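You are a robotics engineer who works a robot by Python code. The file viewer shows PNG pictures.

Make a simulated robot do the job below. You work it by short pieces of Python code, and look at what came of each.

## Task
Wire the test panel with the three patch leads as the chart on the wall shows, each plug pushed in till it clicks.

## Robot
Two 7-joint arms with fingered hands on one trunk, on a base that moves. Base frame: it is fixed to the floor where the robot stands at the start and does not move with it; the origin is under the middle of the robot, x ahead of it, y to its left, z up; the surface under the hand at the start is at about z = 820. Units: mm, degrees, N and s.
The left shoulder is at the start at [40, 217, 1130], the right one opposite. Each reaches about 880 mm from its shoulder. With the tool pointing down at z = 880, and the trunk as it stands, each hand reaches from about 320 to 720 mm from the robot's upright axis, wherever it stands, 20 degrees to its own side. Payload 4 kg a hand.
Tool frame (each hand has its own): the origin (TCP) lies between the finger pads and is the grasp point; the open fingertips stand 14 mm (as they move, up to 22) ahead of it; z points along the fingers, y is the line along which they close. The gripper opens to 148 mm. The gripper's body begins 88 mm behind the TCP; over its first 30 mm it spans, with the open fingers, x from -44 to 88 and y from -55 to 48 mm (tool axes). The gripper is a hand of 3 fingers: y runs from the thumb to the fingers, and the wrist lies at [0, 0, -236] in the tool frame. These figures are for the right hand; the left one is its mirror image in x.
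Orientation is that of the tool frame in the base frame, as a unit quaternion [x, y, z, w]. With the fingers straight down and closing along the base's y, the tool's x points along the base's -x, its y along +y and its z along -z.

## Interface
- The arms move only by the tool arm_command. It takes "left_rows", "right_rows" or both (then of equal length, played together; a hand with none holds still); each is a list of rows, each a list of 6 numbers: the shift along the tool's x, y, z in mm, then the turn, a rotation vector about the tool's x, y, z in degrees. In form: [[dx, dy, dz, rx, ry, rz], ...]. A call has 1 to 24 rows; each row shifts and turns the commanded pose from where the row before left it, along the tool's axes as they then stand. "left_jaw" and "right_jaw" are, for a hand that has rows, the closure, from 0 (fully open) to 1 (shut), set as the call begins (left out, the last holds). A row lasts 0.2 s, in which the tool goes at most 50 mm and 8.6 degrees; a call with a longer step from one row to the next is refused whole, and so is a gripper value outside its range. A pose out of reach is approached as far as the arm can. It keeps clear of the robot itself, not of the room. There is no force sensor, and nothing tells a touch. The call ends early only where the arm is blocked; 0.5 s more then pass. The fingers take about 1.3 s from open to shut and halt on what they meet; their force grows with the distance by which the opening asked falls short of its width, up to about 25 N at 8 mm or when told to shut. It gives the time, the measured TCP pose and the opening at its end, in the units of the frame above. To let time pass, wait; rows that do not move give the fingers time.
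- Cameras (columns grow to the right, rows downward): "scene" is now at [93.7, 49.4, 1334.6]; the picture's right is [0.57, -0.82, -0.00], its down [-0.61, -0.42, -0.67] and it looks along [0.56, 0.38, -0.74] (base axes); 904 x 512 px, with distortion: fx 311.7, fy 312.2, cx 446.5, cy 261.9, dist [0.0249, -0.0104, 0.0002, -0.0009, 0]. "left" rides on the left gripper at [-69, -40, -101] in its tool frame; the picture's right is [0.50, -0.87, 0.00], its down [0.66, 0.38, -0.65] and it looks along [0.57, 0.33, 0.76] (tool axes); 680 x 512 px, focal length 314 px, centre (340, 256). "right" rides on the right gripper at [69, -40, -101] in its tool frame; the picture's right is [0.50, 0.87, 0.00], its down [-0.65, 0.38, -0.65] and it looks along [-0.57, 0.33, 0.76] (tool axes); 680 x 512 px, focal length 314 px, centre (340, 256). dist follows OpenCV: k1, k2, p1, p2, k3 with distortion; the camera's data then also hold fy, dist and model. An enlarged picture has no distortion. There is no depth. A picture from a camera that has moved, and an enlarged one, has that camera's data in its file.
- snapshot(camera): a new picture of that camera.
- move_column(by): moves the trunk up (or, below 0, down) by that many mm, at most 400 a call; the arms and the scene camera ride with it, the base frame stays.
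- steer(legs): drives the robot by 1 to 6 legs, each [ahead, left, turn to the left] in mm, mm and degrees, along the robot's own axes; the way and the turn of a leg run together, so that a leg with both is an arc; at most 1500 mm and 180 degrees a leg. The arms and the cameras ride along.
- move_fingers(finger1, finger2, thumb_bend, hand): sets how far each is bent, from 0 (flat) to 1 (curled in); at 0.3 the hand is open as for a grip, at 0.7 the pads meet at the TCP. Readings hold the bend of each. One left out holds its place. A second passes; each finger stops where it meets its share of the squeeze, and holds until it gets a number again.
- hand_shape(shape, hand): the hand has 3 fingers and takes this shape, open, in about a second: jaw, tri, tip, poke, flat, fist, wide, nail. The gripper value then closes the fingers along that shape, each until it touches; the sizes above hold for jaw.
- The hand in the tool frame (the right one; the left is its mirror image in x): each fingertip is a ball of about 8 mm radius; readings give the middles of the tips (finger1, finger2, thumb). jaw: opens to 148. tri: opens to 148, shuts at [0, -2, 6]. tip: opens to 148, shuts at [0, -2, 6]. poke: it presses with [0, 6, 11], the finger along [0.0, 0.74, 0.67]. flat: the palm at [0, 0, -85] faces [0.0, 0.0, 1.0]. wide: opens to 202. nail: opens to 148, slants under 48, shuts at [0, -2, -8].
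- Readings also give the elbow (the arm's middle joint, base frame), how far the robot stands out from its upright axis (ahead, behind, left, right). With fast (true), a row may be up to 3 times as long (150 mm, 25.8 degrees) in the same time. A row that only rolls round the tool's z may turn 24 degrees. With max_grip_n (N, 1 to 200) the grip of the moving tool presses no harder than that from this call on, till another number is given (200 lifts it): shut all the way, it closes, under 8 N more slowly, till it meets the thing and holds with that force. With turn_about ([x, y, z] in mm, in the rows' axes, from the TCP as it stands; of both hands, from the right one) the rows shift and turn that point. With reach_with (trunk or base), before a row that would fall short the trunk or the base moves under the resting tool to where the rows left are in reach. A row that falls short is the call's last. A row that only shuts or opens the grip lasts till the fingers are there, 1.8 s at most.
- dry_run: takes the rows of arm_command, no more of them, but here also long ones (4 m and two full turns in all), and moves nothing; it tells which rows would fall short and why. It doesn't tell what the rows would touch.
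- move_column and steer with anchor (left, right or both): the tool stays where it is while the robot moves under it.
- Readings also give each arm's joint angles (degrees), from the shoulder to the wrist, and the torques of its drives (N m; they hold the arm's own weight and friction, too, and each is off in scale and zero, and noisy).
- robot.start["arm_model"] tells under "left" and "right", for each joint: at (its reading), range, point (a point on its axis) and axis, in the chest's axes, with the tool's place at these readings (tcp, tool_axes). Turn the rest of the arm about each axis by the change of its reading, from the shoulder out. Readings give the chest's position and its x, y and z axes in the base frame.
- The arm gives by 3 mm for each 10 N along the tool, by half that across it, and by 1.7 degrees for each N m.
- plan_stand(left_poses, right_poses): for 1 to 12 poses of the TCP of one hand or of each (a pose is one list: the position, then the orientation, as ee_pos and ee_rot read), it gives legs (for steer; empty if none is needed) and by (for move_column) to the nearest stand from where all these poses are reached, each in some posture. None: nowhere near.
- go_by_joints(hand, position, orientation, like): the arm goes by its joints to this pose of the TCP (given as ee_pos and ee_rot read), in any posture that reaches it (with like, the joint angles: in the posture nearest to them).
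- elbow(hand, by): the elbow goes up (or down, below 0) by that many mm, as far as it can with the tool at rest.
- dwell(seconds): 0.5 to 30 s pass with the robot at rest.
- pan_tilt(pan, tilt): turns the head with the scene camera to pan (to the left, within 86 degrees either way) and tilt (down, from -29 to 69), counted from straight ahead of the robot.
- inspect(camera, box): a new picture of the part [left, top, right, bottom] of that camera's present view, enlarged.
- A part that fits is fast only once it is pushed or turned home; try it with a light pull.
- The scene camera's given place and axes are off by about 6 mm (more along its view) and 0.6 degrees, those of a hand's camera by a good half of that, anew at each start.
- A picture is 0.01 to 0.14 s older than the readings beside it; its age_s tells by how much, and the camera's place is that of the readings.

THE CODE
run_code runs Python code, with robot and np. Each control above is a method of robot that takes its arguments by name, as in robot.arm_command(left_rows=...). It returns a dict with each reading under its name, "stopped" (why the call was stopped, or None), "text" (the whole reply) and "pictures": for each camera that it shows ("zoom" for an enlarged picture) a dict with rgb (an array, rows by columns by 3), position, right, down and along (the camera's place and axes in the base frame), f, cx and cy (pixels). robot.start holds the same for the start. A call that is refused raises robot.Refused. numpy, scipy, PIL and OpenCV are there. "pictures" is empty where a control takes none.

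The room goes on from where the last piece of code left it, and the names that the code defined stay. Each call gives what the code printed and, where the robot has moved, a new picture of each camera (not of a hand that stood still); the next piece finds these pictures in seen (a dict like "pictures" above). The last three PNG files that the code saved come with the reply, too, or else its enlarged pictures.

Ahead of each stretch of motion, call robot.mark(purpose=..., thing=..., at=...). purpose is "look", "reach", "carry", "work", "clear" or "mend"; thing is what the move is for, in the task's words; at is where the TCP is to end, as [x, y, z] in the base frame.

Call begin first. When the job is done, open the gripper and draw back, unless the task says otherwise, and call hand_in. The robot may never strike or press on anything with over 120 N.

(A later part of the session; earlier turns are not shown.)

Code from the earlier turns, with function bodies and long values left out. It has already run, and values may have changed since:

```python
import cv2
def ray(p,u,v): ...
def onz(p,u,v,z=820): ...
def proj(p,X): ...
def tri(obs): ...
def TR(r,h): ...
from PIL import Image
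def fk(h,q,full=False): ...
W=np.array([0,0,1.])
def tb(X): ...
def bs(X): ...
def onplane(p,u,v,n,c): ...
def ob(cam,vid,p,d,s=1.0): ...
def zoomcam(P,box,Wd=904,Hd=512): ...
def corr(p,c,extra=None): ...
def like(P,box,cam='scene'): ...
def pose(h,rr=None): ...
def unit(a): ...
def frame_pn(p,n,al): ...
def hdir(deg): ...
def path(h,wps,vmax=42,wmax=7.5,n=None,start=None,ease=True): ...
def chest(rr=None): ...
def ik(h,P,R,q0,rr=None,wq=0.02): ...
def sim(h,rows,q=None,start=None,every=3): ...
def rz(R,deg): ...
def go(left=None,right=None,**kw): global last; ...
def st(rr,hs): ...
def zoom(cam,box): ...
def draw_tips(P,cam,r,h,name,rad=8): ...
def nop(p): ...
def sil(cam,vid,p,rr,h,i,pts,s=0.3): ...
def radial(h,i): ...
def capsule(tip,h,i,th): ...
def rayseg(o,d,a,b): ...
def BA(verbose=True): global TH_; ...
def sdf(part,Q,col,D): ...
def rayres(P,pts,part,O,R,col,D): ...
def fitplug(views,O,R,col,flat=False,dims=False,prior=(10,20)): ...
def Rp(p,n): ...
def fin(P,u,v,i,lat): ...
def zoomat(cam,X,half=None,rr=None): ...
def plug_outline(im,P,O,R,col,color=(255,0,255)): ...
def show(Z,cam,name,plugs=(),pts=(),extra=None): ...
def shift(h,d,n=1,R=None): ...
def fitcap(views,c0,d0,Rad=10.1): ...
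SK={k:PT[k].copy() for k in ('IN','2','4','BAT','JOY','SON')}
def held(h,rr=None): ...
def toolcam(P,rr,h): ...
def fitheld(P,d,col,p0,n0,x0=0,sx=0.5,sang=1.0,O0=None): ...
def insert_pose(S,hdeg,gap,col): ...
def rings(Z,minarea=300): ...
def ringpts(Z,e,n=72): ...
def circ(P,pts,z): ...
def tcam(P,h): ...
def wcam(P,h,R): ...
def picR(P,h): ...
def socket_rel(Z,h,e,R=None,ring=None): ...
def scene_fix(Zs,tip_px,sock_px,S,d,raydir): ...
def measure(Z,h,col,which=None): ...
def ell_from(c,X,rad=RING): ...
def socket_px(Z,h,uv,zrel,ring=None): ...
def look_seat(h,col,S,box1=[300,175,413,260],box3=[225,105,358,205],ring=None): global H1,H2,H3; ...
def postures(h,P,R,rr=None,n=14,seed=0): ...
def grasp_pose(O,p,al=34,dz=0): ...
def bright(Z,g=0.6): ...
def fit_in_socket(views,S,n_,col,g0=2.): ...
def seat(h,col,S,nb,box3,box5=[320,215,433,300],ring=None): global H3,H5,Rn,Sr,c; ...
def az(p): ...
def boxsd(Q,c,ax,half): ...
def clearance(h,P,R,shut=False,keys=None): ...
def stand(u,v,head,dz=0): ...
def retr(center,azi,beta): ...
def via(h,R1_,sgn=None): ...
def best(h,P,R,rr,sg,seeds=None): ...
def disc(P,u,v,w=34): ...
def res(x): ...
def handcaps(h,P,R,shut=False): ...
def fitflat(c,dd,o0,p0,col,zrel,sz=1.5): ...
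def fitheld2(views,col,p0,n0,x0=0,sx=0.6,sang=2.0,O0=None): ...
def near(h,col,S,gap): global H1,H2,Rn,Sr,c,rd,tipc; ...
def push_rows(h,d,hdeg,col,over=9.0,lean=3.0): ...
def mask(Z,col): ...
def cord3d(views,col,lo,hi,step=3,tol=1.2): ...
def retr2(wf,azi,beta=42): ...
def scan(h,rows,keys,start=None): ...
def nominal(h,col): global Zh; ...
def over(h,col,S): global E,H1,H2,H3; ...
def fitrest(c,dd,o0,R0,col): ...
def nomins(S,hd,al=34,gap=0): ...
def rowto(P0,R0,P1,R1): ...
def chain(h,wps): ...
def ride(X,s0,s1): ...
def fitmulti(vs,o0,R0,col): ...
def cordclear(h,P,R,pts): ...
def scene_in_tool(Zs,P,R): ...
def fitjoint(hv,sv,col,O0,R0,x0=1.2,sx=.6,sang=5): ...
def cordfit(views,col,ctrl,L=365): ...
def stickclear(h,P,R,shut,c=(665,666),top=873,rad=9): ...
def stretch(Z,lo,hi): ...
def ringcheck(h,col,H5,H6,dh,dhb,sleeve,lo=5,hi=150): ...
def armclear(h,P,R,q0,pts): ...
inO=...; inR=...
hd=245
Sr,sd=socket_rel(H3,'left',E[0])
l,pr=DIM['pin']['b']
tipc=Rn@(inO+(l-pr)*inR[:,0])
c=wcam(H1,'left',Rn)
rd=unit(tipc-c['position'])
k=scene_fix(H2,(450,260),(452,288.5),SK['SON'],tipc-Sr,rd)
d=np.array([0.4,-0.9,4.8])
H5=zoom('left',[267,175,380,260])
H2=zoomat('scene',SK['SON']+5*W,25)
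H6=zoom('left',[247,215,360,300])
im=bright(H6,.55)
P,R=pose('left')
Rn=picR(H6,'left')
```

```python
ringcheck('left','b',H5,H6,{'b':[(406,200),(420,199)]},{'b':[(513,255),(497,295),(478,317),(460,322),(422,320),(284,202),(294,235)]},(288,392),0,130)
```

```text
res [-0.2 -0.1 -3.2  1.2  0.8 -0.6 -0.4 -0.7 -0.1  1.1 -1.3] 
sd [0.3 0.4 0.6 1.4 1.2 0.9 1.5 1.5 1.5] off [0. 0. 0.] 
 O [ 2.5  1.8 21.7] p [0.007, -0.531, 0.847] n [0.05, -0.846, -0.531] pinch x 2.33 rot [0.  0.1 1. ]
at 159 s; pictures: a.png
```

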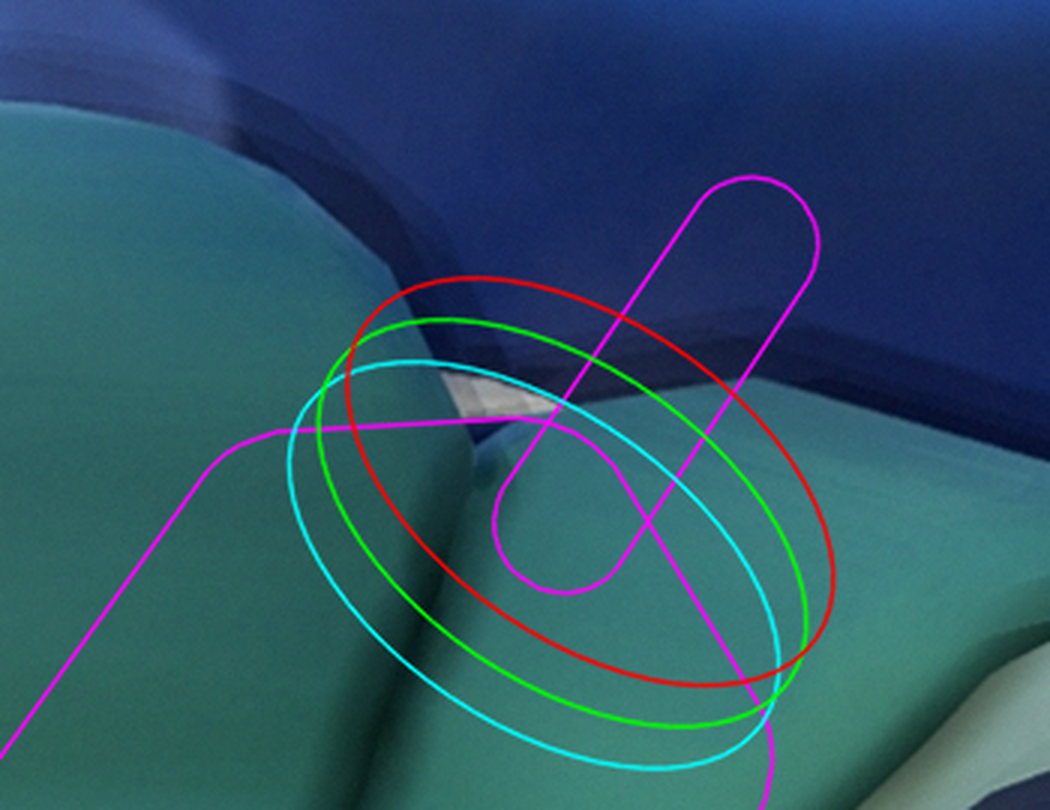

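```python
robot.mark(purpose='work',thing='light pull on blue plug in SONAR',at=[float(x) for x in (pose('left')[0]+3*W).round()])
rr=go(left=shift('left',3.8*tb(hdir(hd))+[0,0,12.0],3,Rn))
H5=zoom('left',[267,175,380,260]);Image.fromarray(stretch(H5,0,130)).save('a.png')
H2=zoomat('scene',SK['SON']+5*W,25);Image.fromarray(stretch(H2,5,150)).save('b.png')
```

```text
t 160.2 stopped None
left [632.1 527.  883.2] z [0.212, 0.483, -0.85] y [0.317, 0.788, 0.527] open 5.8 [0.69, 0.68, 0.73] [[-10.1, 3.4, 5.3], [11.9, 5.3, 4.9], [-0.2, -2.7, 3.0]] 
  q [102.0, 1.8, -128.5, 59.1, -116.1, 101.7, -80.8] elb [ 411.7  613.5 1186.7] tq [22.95, 0.36, 4.6, -2.74, -0.55, 0.43, 0.1]
at 160 s; pictures: scene, a.png, b.png
```

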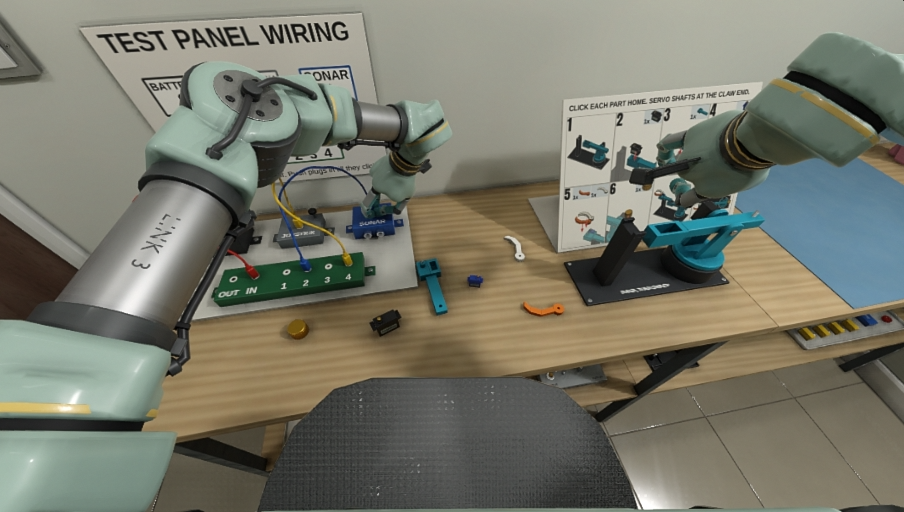

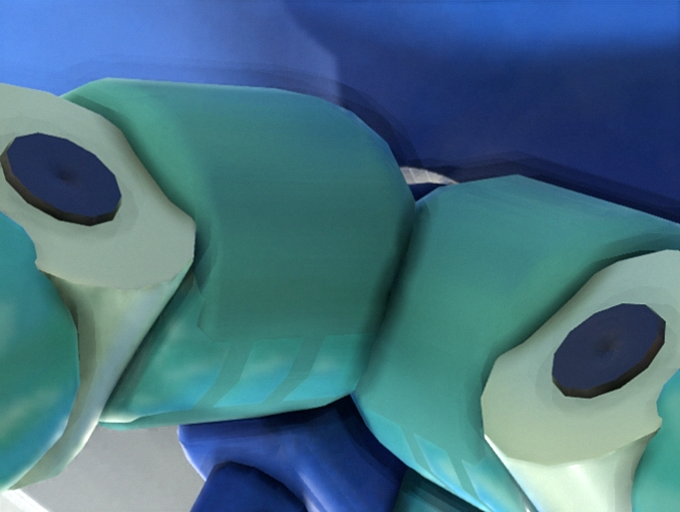

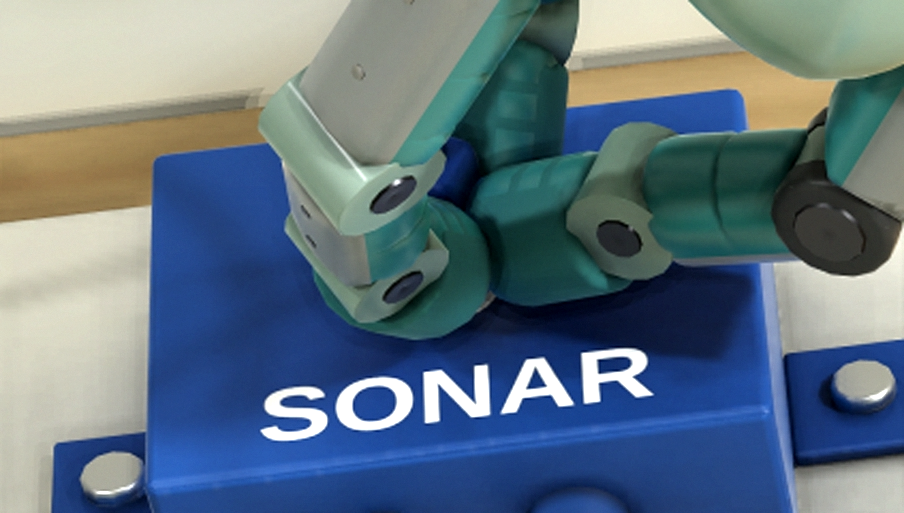

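```python
P,R=pose('left');Pe=bs([400,600,1140]);Re=frame_pn(hdir(250),W,62);fR=via('left',Re)
w1=[(P+22*hdir(hd)+45*W,R),(bs([595,468,1000]),fR(.12))];w2=[(bs([490,495,1090]),fR(.6)),(Pe,Re)]
r1=path('left',w1,vmax=36);r2=path('left',w2,vmax=42,start=w1[-1])
print(robot.dry_run(left_rows=r1+r2)['text'].split('\n')[0]);sim('left',r1+r2,every=4)
robot.mark(purpose='clear',thing='blue plug in SONAR',at=[float(x) for x in Pe.round()])
last=robot.move_fingers(finger1=0.63,finger2=0.63,thumb_bend=0.69,hand='left');print(last['left_fingertips'])
rr=go(left=r1)
Image.fromarray(bright(zoomat('scene',SK['SON']+10*W,25),.8)).save('a.png');Image.fromarray(zoomat('scene',bs([600,580,930]),100)['rgb']).save('b.png')
```

```text
every row is in reach
0 [629.4 520.5 898.8] q [ 103.    1. -128.   58. -115.  103.  -82.] e 0.0 elb [ 410.  608. 1193.] wr [ 579.  407. 1099.]
4 [ 595.  468. 1000.] q [ 114.   -1. -123.   59. -108.  111.  -88.] e 0.0 elb [ 389.  598. 1259.] wr [ 555.  378. 1214.]
8 [ 507.2  489.1 1078.3] q [ 121.   21. -106.   84.  -97.  109.  -78.] e 0.0 elb [ 377.  736. 1302.] wr [ 504.  488. 1314.]
12 [ 411.4  581.4 1135.2] q [121.  51. -92. 105. -81. 105. -74.] e 0.0 elb [ 318.  907. 1261.] wr [ 445.  675. 1349.]
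13 [ 400.  600. 1140.] q [121.  55. -91. 106. -79. 106. -76.] e 0.0 elb [ 303.  929. 1251.] wr [ 438.  704. 1348.]
[[-19.6, 10.4, 4.8], [18.8, 9.0, 5.7], [0.4, -12.1, 7.0]]
t 163.3 stopped None
left [ 594.9  465.4 1005. ] z [0.171, 0.383, -0.908] y [0.334, 0.844, 0.419] open 13.2 [0.63, 0.63, 0.69] [[-19.6, 10.9, 6.6], [17.8, 9.8, 5.8], [0.0, -10.4, 6.3]] 
  q [113.8, -0.8, -121.9, 59.0, -109.6, 112.6, -88.2] elb [ 386.4  597.6 1260.1] tq [19.02, 2.35, 3.99, -2.58, -0.38, -0.03, 0.09]
at 163 s; pictures: scene, left, a.png, b.png
```

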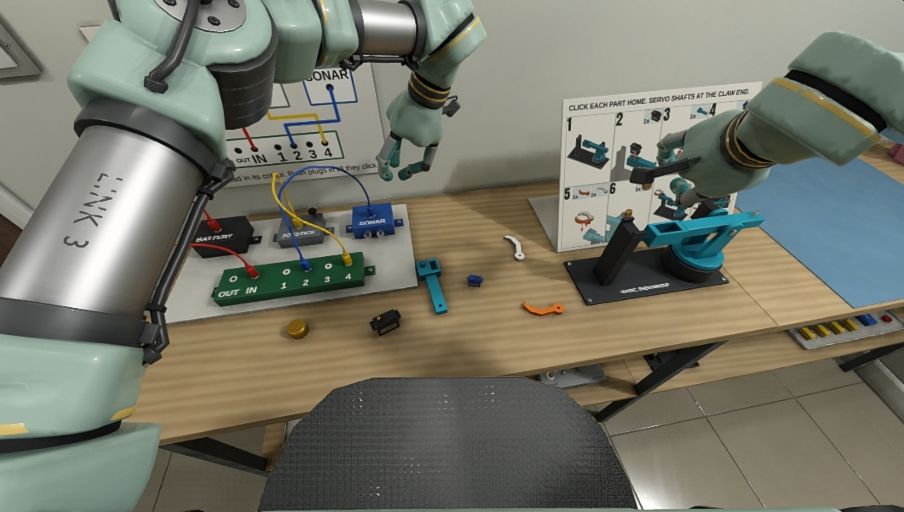

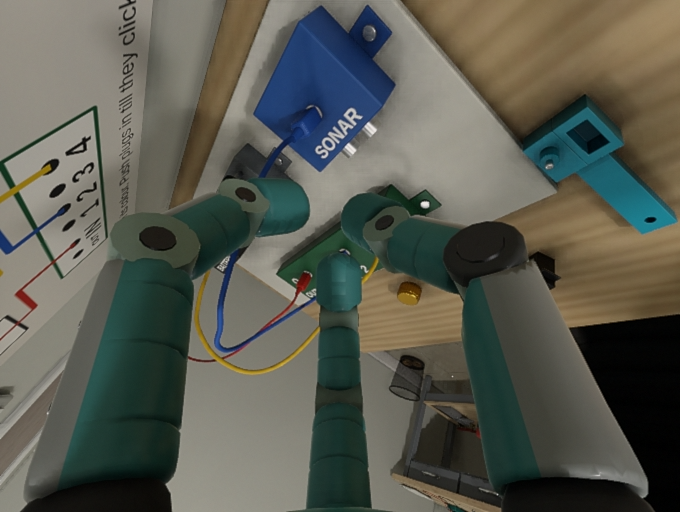

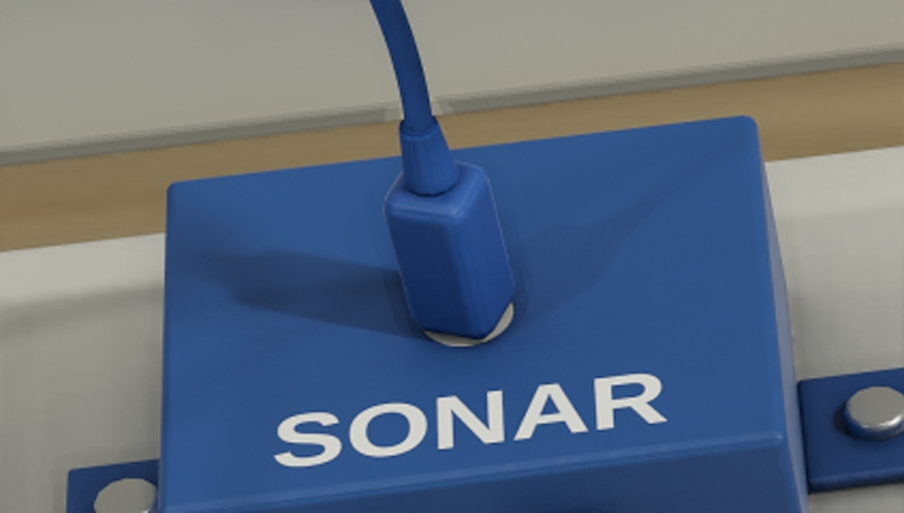

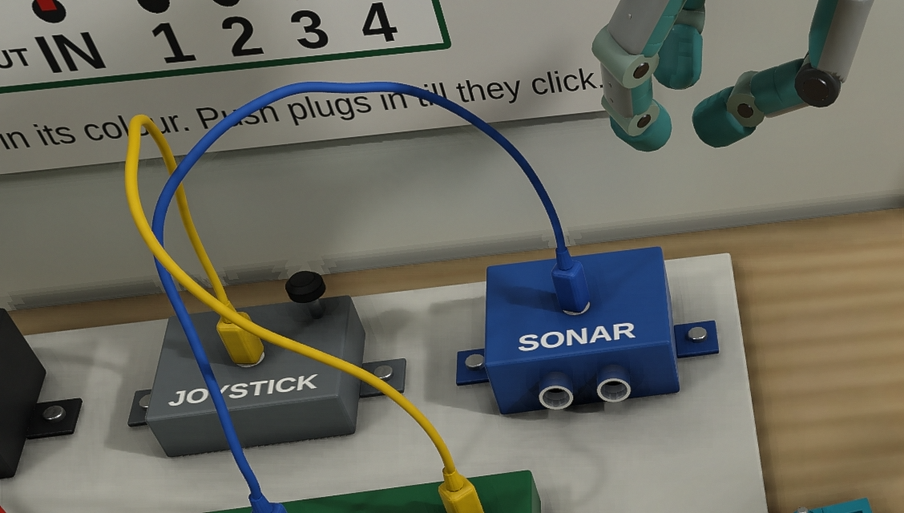

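```python
def sheet():
    t=[]
    for kname in ('BAT','IN','JOY','4','SON','2'):
        Z=zoomat('scene',SK[kname]+10*W,22);im=bright(Z,.7)[:,196:708].copy();cv2.putText(im,kname,(8,36),cv2.FONT_HERSHEY_SIMPLEX,1.2,(255,0,255),2);t.append(im[:508])
    return np.hstack([np.vstack(t[i:i+2]) for i in (0,2,4)])
Image.fromarray(sheet()).save('a.png');Image.fromarray(zoom('scene',[170,120,440,320])['rgb']).save('b.png')
```

```text
at 163 s; pictures: a.png, b.png
```

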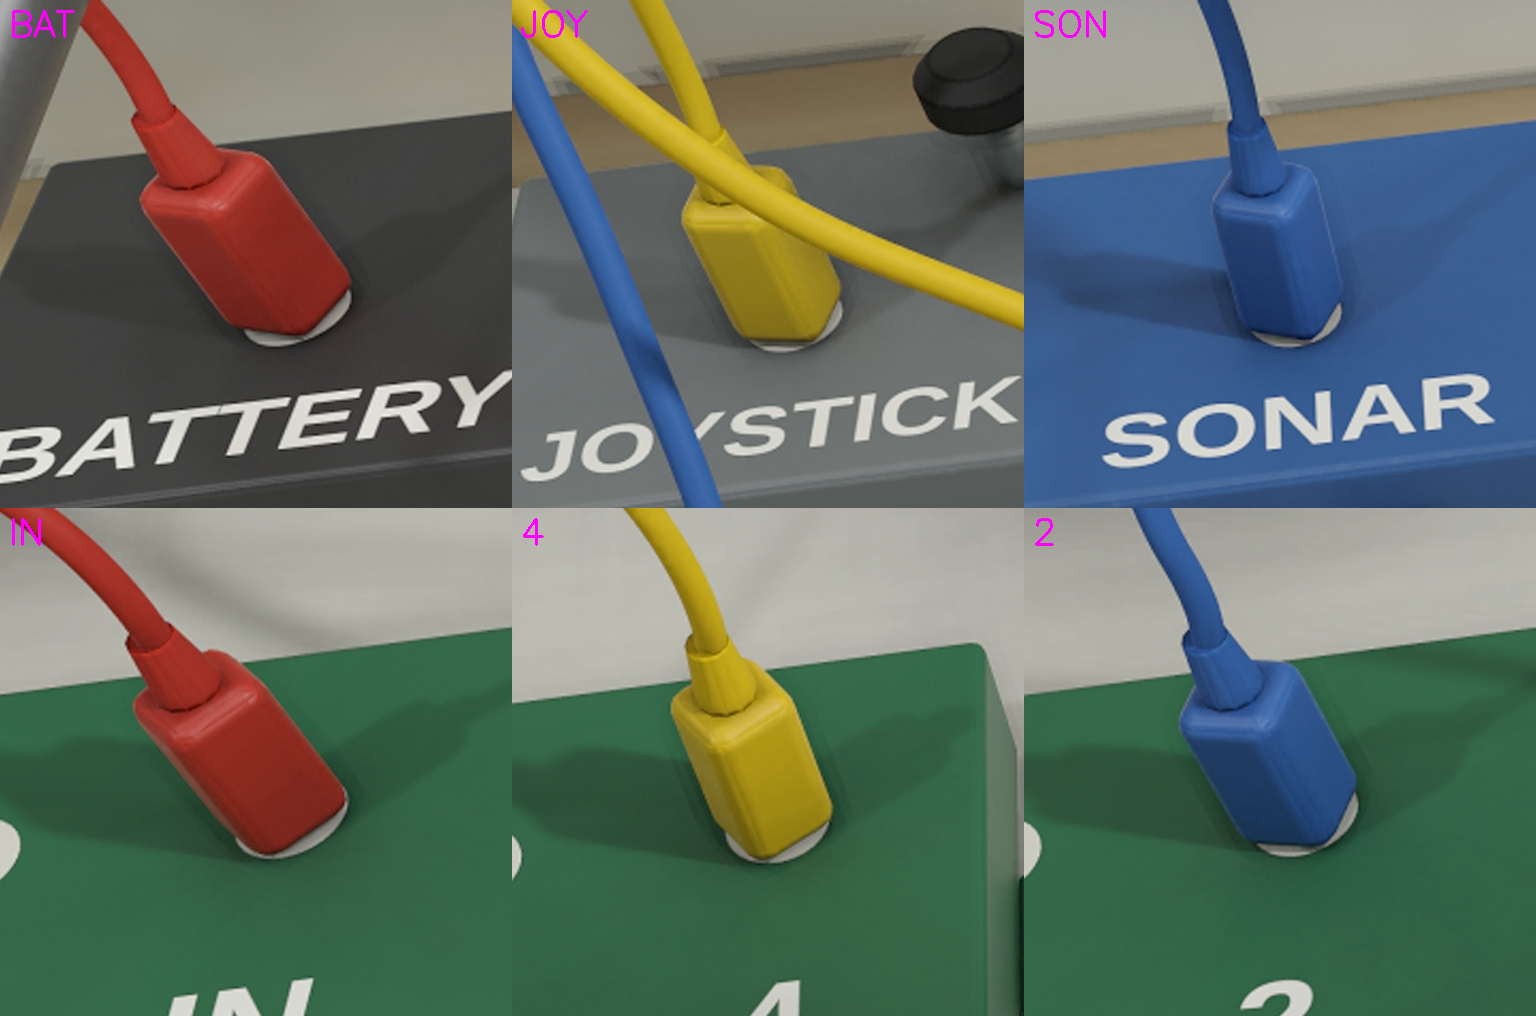

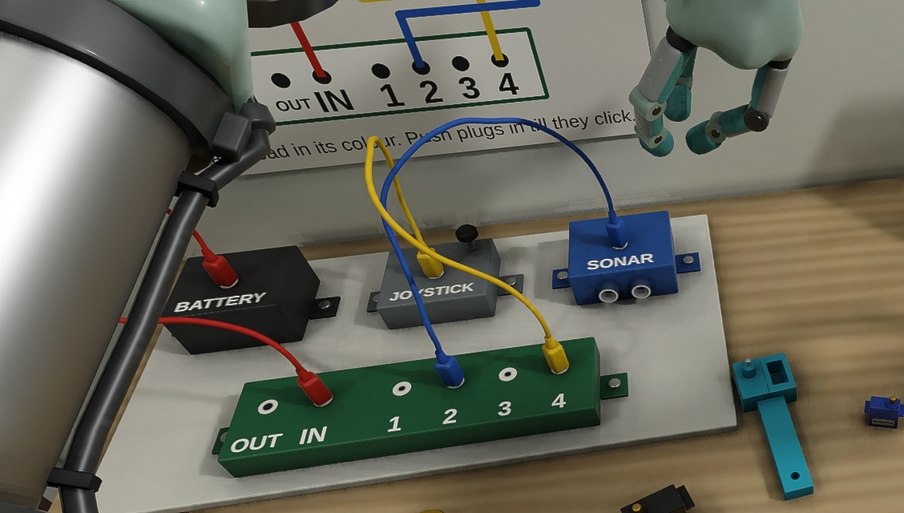

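```python
fR=via('left',Re)
r2=path('left',[(bs([490,485,1095]),fR(.55)),(Pe,Re)],vmax=42)
Pr,Rr=pose('right');r3=path('right',[(Pr+45*W,Rr)],n=3);r3=r3+[[0]*6]*(len(r2)-len(r3))
d_=robot.dry_run(left_rows=r2,right_rows=r3)['text'].split('\n')[0];print(d_)
if 'every row' in d_:
    robot.mark(purpose='clear',thing='wired test panel',at=[float(x) for x in Pe.round()])
    rr=go(left=r2,right=r3,left_jaw=0.0,right_jaw=0.0)
    Image.fromarray(sheet()).save('a.png');Image.fromarray(zoom('scene',[120,140,580,400])['rgb']).save('b.png')
```

```text
every row is in reach
t 166.3 stopped None
left [ 398.6  600.1 1138.9] z [-0.163, -0.447, -0.88] y [0.299, 0.827, -0.476] open 147.8 [0.3, 0.3, 0.3] [[-71.2, 41.3, 6.4], [71.0, 41.8, 6.1], [0.1, -81.7, 6.2]] 
  q [119.2, 55.2, -87.8, 107.1, -80.3, 106.7, -74.5] elb [ 305.2  930.6 1246.3] tq [12.63, -5.48, 5.75, -1.66, 0.22, -0.07, 0.03]
right [ 401.    58.2 1113.3] z [0.59, -0.365, -0.72] y [0.607, -0.388, 0.694] open 147.8 [0.3, 0.3, 0.3] [[71.7, 41.3, 6.0], [-70.5, 41.1, 6.8], [-0.3, -81.4, 6.3]] 
  q [146.0, 58.0, -126.2, 129.5, -134.6, 97.2, -120.3] elb [  62.7  -54.  1295.4] tq [7.4, -10.85, 6.75, -3.67, -1.01, -0.12, -0.11]
at 166 s; pictures: scene, right, left, a.png, b.png
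```

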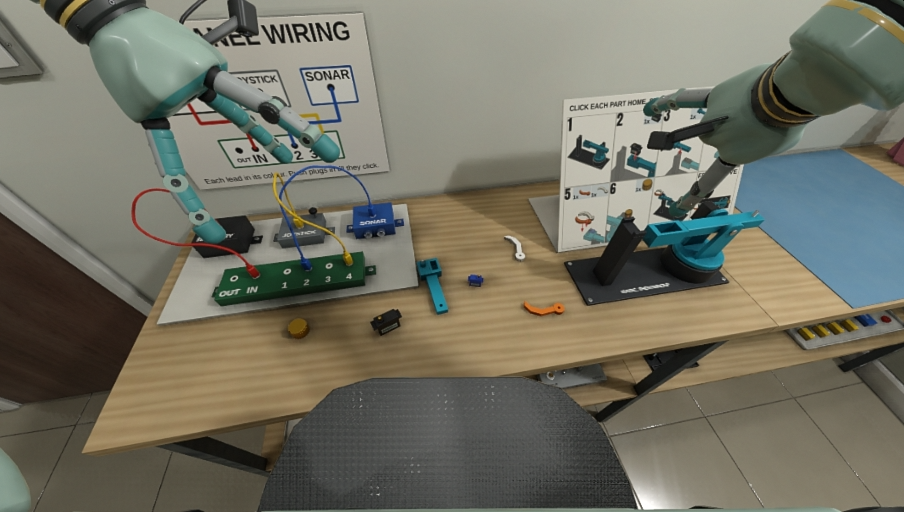

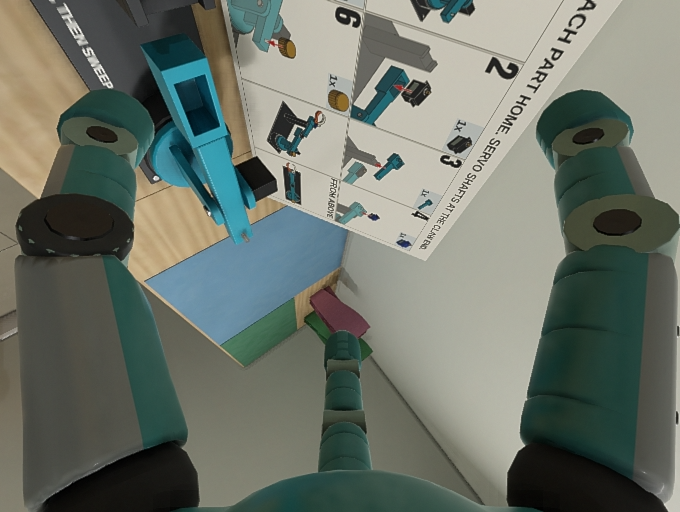

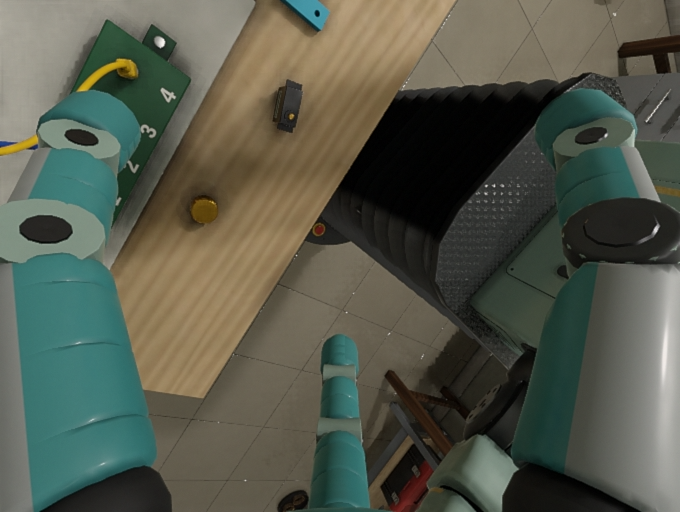

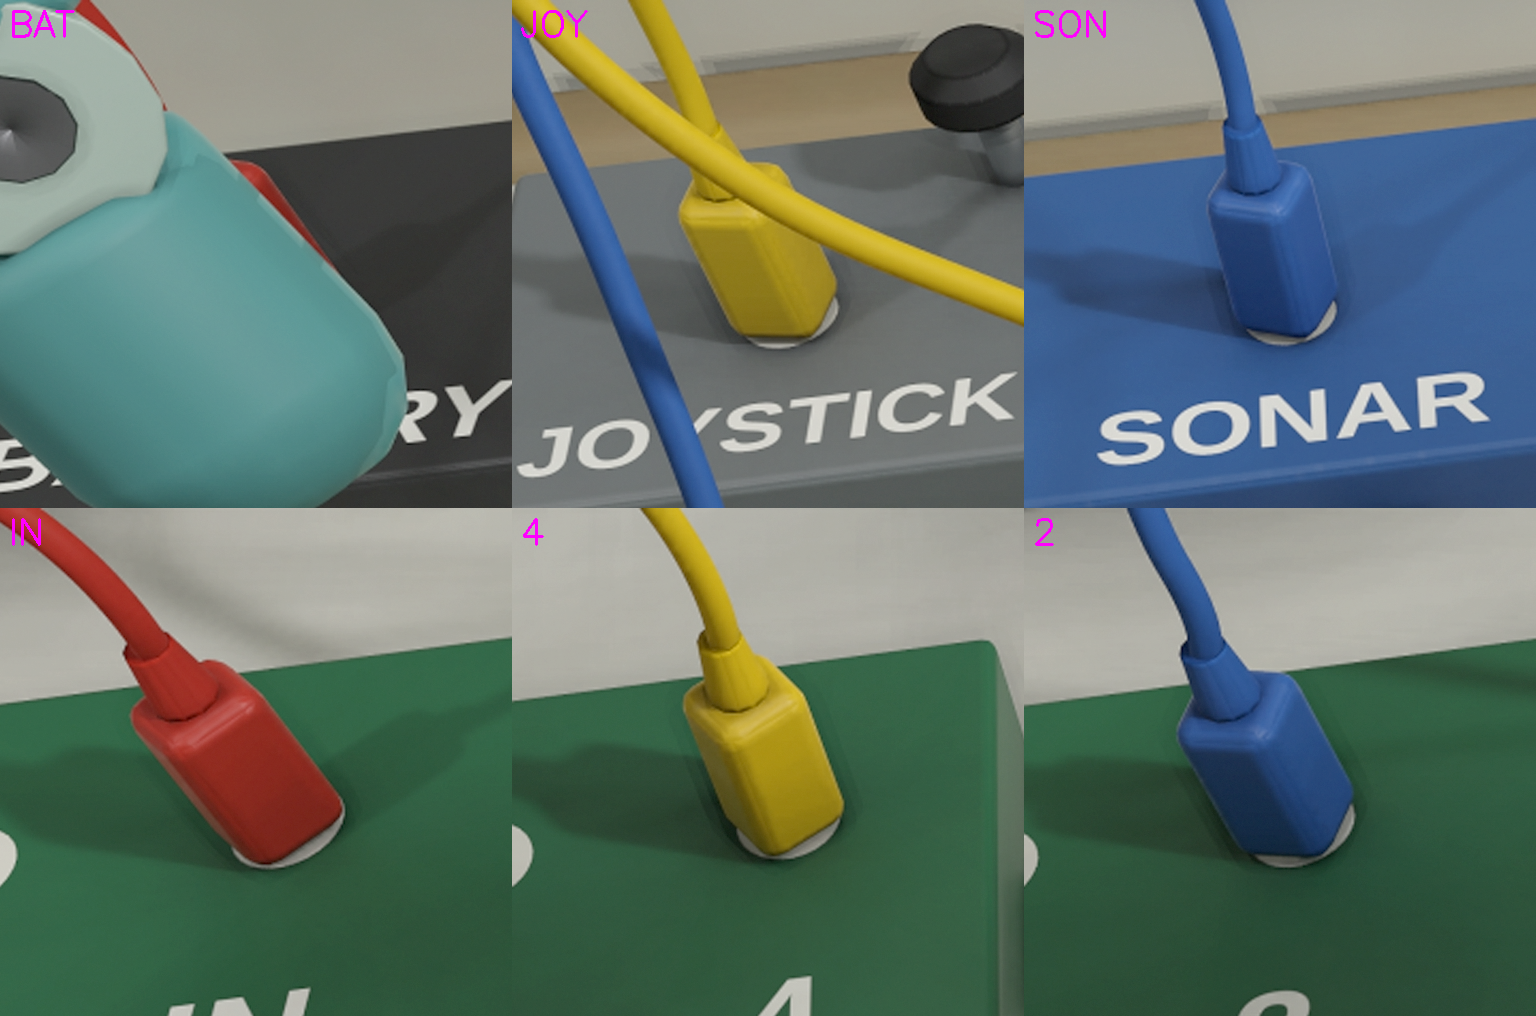

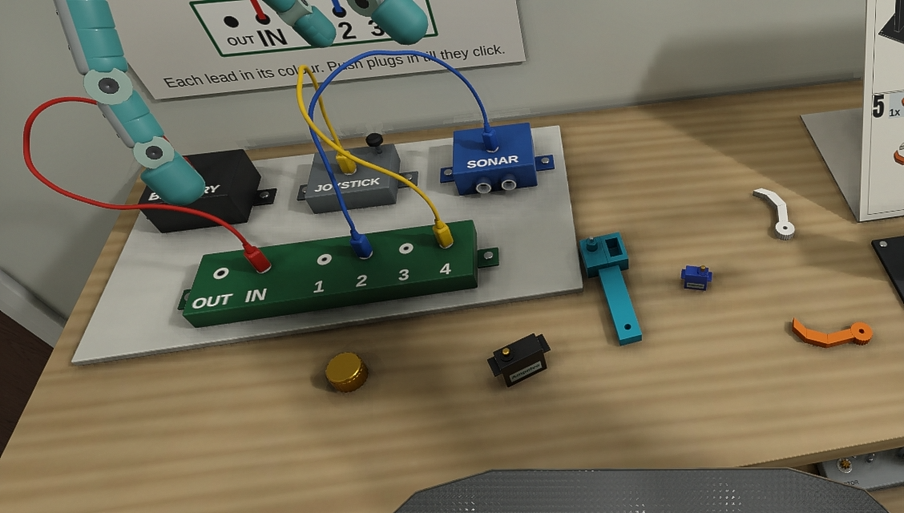

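Request:
hand_in()

```text
Handed in.
```

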